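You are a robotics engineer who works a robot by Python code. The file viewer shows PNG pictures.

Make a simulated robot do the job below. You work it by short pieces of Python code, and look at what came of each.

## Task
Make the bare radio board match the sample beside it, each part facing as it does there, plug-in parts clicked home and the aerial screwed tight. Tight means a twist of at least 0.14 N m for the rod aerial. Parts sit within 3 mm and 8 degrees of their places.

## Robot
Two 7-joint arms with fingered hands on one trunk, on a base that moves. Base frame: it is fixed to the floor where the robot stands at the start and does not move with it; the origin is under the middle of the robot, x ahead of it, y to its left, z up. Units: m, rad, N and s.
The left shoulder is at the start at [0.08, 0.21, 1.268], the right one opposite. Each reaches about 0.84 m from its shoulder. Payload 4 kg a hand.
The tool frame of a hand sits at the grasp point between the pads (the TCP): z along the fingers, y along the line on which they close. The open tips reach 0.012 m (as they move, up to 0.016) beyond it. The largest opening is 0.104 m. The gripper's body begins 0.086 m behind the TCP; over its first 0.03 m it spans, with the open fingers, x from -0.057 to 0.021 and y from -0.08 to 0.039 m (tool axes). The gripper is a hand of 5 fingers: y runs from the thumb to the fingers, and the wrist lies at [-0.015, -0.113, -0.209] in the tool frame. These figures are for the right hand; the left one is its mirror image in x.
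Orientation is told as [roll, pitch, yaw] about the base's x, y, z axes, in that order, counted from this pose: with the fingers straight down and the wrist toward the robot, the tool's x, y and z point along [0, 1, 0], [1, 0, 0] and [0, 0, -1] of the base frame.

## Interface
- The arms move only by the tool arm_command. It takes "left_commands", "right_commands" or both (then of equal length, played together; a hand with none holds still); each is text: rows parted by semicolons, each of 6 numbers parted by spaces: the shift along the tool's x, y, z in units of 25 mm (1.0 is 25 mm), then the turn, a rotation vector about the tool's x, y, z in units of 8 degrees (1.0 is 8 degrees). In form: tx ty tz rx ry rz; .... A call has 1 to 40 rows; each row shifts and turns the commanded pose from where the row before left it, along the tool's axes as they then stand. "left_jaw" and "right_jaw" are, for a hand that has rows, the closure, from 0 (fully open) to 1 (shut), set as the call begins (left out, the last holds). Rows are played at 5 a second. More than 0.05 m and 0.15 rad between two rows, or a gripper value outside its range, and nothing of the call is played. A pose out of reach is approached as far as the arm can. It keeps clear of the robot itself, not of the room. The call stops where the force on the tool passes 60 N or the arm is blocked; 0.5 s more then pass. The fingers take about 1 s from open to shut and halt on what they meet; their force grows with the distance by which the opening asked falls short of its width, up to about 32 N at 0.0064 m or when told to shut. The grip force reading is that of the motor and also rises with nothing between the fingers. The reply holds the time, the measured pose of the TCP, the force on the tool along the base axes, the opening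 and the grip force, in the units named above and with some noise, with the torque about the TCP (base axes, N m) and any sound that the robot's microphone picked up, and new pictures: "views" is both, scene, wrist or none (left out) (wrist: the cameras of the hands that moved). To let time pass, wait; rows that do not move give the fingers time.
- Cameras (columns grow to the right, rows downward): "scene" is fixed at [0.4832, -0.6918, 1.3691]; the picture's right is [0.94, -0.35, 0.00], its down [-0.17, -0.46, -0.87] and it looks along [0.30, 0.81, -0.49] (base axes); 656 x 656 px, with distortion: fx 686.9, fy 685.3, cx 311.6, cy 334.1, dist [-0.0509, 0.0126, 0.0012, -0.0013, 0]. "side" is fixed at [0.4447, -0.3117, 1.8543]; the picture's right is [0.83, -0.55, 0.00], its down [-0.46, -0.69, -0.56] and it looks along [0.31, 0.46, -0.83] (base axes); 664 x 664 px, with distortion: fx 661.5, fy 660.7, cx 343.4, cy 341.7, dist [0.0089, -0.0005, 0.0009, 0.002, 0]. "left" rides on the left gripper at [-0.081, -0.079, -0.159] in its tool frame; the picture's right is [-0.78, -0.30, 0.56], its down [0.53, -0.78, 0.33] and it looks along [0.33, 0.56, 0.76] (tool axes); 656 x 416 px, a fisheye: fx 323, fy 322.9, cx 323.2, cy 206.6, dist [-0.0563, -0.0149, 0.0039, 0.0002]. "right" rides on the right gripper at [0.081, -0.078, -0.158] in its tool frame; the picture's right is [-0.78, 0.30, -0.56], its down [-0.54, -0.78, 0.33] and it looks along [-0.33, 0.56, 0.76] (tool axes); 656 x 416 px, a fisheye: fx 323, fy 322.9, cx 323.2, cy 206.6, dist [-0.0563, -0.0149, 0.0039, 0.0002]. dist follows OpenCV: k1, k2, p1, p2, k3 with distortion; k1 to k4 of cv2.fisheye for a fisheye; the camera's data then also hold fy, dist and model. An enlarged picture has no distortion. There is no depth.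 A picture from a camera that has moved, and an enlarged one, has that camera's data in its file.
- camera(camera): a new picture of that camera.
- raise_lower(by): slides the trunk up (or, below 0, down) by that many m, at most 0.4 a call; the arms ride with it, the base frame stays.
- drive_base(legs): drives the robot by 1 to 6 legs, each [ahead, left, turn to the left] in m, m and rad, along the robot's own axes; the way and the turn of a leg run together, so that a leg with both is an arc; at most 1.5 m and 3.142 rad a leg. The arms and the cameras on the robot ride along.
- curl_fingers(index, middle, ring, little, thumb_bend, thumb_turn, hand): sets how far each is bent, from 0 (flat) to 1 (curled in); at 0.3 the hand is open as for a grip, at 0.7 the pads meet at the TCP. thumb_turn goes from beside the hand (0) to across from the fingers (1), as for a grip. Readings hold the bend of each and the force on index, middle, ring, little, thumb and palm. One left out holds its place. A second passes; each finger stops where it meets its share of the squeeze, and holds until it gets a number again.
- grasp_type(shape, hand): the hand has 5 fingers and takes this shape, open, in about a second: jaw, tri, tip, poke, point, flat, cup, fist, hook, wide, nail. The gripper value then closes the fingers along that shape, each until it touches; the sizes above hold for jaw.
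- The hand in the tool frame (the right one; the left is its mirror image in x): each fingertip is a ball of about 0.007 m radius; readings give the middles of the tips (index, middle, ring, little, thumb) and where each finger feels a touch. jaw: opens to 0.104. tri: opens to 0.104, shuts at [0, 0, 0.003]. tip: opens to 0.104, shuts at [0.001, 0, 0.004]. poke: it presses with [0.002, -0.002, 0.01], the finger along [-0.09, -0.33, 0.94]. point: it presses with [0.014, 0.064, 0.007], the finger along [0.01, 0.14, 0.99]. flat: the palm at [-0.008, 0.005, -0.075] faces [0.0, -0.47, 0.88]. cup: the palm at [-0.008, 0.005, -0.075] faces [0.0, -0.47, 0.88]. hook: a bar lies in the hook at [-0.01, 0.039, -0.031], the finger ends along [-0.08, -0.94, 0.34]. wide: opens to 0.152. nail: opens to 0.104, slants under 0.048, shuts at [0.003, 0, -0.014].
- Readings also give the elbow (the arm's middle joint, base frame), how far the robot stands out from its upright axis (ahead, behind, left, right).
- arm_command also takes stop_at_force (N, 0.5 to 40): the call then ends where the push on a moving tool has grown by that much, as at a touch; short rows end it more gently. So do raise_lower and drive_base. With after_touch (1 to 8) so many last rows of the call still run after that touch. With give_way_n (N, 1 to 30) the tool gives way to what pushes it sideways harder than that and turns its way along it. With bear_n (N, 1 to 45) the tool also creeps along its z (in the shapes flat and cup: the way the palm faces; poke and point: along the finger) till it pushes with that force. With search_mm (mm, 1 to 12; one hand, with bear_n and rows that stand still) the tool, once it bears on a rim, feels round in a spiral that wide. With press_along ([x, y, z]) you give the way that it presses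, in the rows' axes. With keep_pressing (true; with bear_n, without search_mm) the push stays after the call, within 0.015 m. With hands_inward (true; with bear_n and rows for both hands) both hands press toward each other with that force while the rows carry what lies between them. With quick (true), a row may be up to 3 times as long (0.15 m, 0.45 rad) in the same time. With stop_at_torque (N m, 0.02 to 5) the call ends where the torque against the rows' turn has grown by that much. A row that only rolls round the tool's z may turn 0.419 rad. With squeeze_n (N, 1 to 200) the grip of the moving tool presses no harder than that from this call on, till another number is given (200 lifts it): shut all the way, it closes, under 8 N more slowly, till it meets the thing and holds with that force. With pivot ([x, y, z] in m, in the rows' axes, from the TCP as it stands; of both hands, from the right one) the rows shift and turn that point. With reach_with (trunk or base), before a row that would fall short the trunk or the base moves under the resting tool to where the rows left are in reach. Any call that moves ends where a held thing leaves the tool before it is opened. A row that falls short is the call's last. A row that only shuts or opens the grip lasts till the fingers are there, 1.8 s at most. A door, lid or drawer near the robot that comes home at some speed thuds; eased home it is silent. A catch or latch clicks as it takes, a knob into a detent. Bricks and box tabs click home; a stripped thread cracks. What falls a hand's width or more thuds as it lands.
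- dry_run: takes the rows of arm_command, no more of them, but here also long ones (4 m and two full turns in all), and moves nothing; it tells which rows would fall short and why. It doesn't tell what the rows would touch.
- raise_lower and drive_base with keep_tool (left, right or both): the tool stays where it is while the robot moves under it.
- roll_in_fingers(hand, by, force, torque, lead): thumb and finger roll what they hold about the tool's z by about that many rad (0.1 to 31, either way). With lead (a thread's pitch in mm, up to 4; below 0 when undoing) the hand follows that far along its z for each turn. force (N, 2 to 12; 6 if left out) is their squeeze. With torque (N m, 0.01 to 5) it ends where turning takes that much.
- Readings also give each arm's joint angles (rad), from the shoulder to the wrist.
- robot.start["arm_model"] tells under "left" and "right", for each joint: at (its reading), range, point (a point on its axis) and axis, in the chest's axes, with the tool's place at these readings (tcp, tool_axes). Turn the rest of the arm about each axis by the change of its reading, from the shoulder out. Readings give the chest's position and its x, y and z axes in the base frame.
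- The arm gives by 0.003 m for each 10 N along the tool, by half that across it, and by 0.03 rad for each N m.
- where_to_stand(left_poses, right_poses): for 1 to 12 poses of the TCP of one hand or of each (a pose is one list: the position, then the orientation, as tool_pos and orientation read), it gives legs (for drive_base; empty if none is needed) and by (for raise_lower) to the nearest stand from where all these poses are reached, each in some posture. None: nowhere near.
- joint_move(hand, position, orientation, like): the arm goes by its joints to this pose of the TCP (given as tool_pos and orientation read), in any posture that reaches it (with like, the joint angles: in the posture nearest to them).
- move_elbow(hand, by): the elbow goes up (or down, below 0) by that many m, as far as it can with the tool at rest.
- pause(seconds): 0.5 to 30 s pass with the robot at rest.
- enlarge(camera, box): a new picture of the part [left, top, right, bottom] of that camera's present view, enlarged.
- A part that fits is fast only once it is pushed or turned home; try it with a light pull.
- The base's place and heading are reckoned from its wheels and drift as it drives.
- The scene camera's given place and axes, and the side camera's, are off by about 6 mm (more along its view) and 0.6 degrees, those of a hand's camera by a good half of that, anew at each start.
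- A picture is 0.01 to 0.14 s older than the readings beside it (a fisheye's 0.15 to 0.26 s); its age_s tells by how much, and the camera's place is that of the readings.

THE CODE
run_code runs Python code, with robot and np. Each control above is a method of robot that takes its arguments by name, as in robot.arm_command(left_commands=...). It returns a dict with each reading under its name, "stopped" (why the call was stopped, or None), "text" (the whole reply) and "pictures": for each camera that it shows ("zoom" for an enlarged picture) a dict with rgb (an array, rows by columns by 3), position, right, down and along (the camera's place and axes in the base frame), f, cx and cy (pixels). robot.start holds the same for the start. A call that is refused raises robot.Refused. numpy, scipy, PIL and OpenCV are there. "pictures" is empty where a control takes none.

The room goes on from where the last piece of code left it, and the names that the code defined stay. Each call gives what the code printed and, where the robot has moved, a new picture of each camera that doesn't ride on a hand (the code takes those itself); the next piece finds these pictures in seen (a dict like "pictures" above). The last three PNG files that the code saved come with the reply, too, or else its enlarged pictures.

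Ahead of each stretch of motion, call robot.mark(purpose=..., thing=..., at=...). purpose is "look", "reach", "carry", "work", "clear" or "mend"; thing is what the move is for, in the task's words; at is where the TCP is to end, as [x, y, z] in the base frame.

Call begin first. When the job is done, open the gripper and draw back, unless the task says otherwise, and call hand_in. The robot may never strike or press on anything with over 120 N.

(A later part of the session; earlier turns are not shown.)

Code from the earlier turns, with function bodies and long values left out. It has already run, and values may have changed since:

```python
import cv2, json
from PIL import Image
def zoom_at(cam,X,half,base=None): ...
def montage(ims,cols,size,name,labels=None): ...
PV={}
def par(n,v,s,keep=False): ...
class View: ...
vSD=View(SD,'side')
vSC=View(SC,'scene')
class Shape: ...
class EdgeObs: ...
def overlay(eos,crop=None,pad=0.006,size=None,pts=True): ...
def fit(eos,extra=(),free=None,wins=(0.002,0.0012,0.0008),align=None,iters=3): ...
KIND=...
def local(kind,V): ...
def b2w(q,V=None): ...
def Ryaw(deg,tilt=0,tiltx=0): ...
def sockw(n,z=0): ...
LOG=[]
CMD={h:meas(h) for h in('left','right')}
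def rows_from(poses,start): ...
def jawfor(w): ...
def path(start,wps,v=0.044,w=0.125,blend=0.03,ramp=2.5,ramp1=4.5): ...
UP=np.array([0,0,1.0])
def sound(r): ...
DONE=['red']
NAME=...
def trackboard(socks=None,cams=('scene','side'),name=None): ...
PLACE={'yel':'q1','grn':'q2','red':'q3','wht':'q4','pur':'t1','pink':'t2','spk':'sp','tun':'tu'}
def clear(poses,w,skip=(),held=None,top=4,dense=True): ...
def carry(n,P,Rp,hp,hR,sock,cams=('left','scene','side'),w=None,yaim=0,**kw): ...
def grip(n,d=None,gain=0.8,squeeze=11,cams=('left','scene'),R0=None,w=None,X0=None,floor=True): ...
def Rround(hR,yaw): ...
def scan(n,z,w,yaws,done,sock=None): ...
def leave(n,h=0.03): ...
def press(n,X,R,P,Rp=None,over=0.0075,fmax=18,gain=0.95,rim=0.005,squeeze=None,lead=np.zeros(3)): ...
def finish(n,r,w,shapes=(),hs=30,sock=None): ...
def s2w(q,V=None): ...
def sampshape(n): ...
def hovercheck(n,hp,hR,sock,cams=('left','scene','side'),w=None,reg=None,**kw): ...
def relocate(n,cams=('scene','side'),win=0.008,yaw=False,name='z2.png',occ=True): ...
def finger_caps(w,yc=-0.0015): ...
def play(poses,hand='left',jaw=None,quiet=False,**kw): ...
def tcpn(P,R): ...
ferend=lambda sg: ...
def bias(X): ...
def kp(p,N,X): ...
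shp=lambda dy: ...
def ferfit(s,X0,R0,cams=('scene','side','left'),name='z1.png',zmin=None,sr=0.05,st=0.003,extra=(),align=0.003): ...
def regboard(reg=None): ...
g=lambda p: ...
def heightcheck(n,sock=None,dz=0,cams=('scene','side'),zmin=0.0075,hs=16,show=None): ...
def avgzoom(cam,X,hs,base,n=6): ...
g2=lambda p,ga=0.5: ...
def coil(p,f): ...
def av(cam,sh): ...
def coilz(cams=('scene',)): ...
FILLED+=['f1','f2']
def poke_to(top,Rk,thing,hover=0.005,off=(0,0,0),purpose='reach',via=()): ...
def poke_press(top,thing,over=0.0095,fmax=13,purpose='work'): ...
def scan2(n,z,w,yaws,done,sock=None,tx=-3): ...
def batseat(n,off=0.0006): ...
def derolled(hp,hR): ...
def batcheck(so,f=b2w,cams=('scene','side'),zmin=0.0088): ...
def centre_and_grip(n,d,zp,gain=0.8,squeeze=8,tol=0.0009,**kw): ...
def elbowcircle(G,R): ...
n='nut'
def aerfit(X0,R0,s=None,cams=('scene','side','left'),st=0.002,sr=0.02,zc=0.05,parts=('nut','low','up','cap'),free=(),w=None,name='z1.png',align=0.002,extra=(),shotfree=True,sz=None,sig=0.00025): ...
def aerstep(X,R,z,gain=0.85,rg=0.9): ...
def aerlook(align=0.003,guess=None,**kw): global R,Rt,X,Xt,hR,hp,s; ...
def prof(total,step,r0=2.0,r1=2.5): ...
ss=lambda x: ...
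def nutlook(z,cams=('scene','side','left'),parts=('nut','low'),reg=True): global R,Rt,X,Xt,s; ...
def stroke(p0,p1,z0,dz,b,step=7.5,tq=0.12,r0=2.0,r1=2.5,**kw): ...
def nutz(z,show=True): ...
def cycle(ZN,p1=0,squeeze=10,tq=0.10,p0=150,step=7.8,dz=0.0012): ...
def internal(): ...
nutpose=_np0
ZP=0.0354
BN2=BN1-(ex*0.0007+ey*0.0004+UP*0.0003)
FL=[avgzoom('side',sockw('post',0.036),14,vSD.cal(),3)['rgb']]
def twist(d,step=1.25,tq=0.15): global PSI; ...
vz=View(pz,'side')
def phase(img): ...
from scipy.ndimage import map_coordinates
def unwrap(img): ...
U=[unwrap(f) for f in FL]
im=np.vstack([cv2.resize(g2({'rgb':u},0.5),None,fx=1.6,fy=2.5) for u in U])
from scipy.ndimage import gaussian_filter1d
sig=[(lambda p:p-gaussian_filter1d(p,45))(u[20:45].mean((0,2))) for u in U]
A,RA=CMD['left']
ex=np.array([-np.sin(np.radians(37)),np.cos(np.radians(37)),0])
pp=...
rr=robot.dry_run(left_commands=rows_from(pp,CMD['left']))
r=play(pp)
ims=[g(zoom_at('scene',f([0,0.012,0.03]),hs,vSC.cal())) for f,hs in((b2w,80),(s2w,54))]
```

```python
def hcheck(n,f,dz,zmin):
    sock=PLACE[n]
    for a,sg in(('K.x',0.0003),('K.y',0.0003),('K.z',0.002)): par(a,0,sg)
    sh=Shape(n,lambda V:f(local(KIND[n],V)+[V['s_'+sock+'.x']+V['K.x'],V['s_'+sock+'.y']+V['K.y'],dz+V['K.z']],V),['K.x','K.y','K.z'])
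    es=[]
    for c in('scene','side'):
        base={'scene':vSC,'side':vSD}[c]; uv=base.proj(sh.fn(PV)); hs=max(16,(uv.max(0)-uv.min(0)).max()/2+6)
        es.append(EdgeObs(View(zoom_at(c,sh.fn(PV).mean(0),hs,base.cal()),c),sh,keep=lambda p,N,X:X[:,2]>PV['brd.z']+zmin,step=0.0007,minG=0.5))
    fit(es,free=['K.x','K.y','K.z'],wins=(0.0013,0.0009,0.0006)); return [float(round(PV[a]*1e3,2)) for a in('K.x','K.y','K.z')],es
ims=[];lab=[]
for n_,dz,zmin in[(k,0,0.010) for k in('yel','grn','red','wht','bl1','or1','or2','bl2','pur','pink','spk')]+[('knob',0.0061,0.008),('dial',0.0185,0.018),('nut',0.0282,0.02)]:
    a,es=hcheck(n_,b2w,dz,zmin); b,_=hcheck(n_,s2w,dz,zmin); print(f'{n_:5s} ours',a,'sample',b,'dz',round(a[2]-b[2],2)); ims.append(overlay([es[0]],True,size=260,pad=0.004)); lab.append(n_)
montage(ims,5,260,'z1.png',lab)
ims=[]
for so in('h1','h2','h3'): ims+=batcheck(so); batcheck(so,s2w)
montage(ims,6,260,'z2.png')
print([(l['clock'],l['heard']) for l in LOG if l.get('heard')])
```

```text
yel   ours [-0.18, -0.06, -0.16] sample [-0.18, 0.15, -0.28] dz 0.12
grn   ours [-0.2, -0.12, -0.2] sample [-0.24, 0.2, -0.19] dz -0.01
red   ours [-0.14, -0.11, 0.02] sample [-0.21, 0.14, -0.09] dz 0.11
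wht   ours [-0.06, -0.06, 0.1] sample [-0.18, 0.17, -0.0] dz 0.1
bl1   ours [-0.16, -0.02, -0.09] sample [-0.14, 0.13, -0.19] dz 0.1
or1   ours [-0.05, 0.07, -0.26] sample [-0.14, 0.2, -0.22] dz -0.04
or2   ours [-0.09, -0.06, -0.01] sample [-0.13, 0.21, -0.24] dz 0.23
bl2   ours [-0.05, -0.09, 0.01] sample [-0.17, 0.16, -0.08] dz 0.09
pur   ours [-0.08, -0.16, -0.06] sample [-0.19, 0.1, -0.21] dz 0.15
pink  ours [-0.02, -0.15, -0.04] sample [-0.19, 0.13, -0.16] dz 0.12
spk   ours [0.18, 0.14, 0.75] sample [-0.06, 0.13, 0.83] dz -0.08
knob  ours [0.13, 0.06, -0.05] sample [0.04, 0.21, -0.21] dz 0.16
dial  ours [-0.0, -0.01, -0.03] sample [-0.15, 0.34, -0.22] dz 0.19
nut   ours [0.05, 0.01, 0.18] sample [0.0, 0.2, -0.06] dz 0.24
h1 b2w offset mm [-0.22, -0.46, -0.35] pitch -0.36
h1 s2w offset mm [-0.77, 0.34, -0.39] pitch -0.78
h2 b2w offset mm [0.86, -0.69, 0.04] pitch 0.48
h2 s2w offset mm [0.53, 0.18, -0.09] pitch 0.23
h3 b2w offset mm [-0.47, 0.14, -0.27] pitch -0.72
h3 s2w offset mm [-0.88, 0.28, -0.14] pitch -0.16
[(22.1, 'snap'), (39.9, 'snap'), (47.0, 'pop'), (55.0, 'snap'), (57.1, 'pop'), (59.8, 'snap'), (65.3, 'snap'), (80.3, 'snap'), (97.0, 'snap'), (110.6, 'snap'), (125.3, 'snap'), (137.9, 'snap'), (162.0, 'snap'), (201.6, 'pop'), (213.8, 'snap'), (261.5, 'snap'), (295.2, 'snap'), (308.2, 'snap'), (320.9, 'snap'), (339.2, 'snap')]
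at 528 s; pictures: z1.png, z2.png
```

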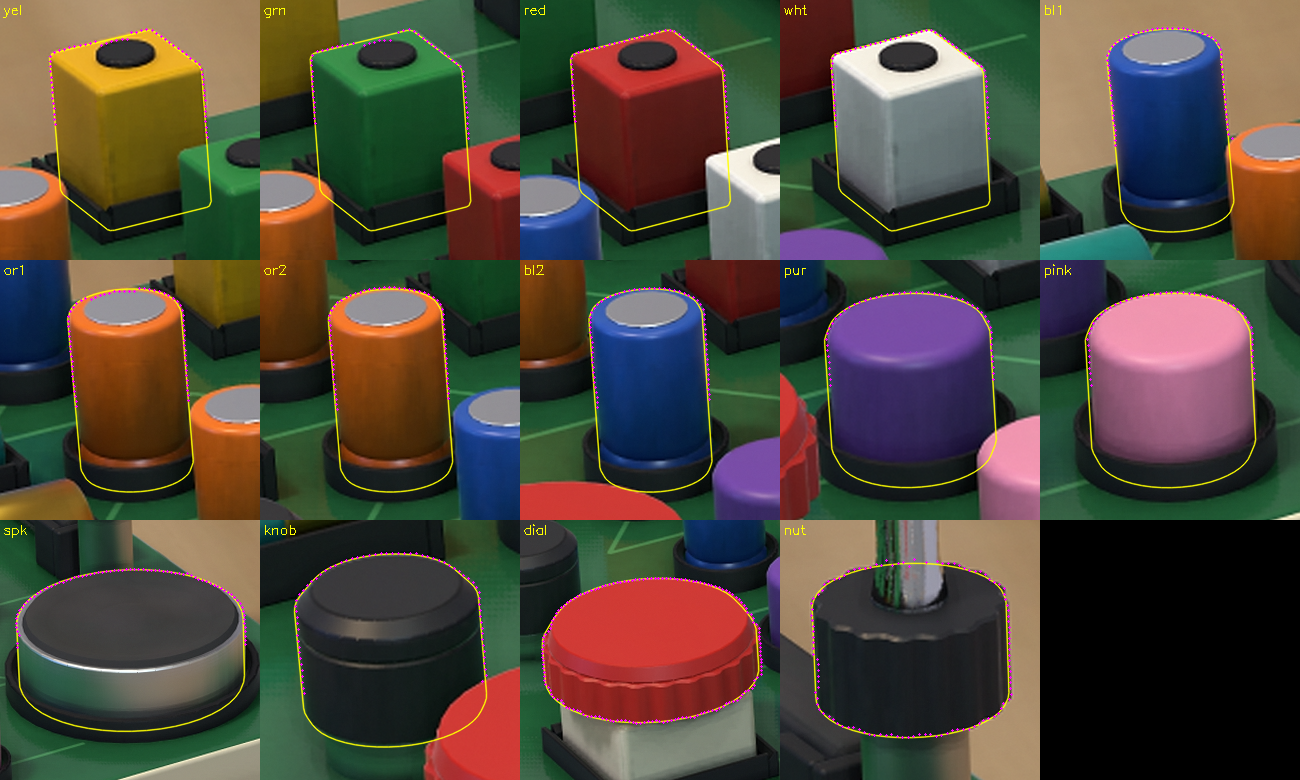

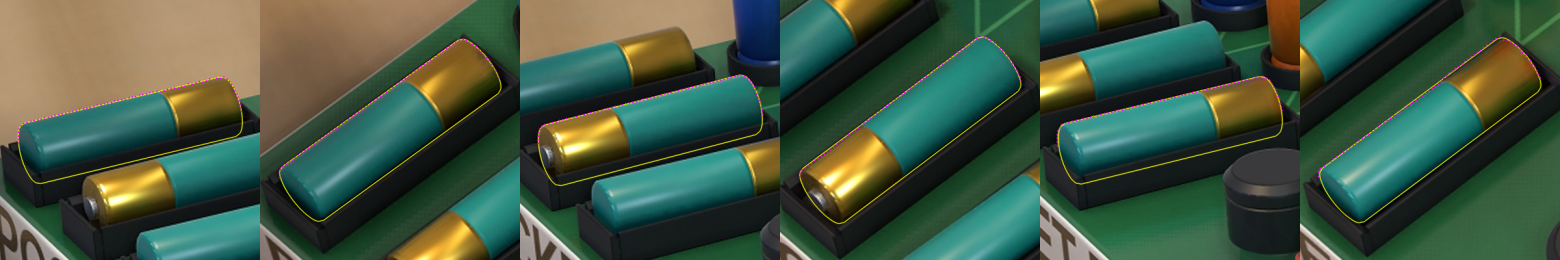

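Request:
hand_in()

```text
Handed in.
```

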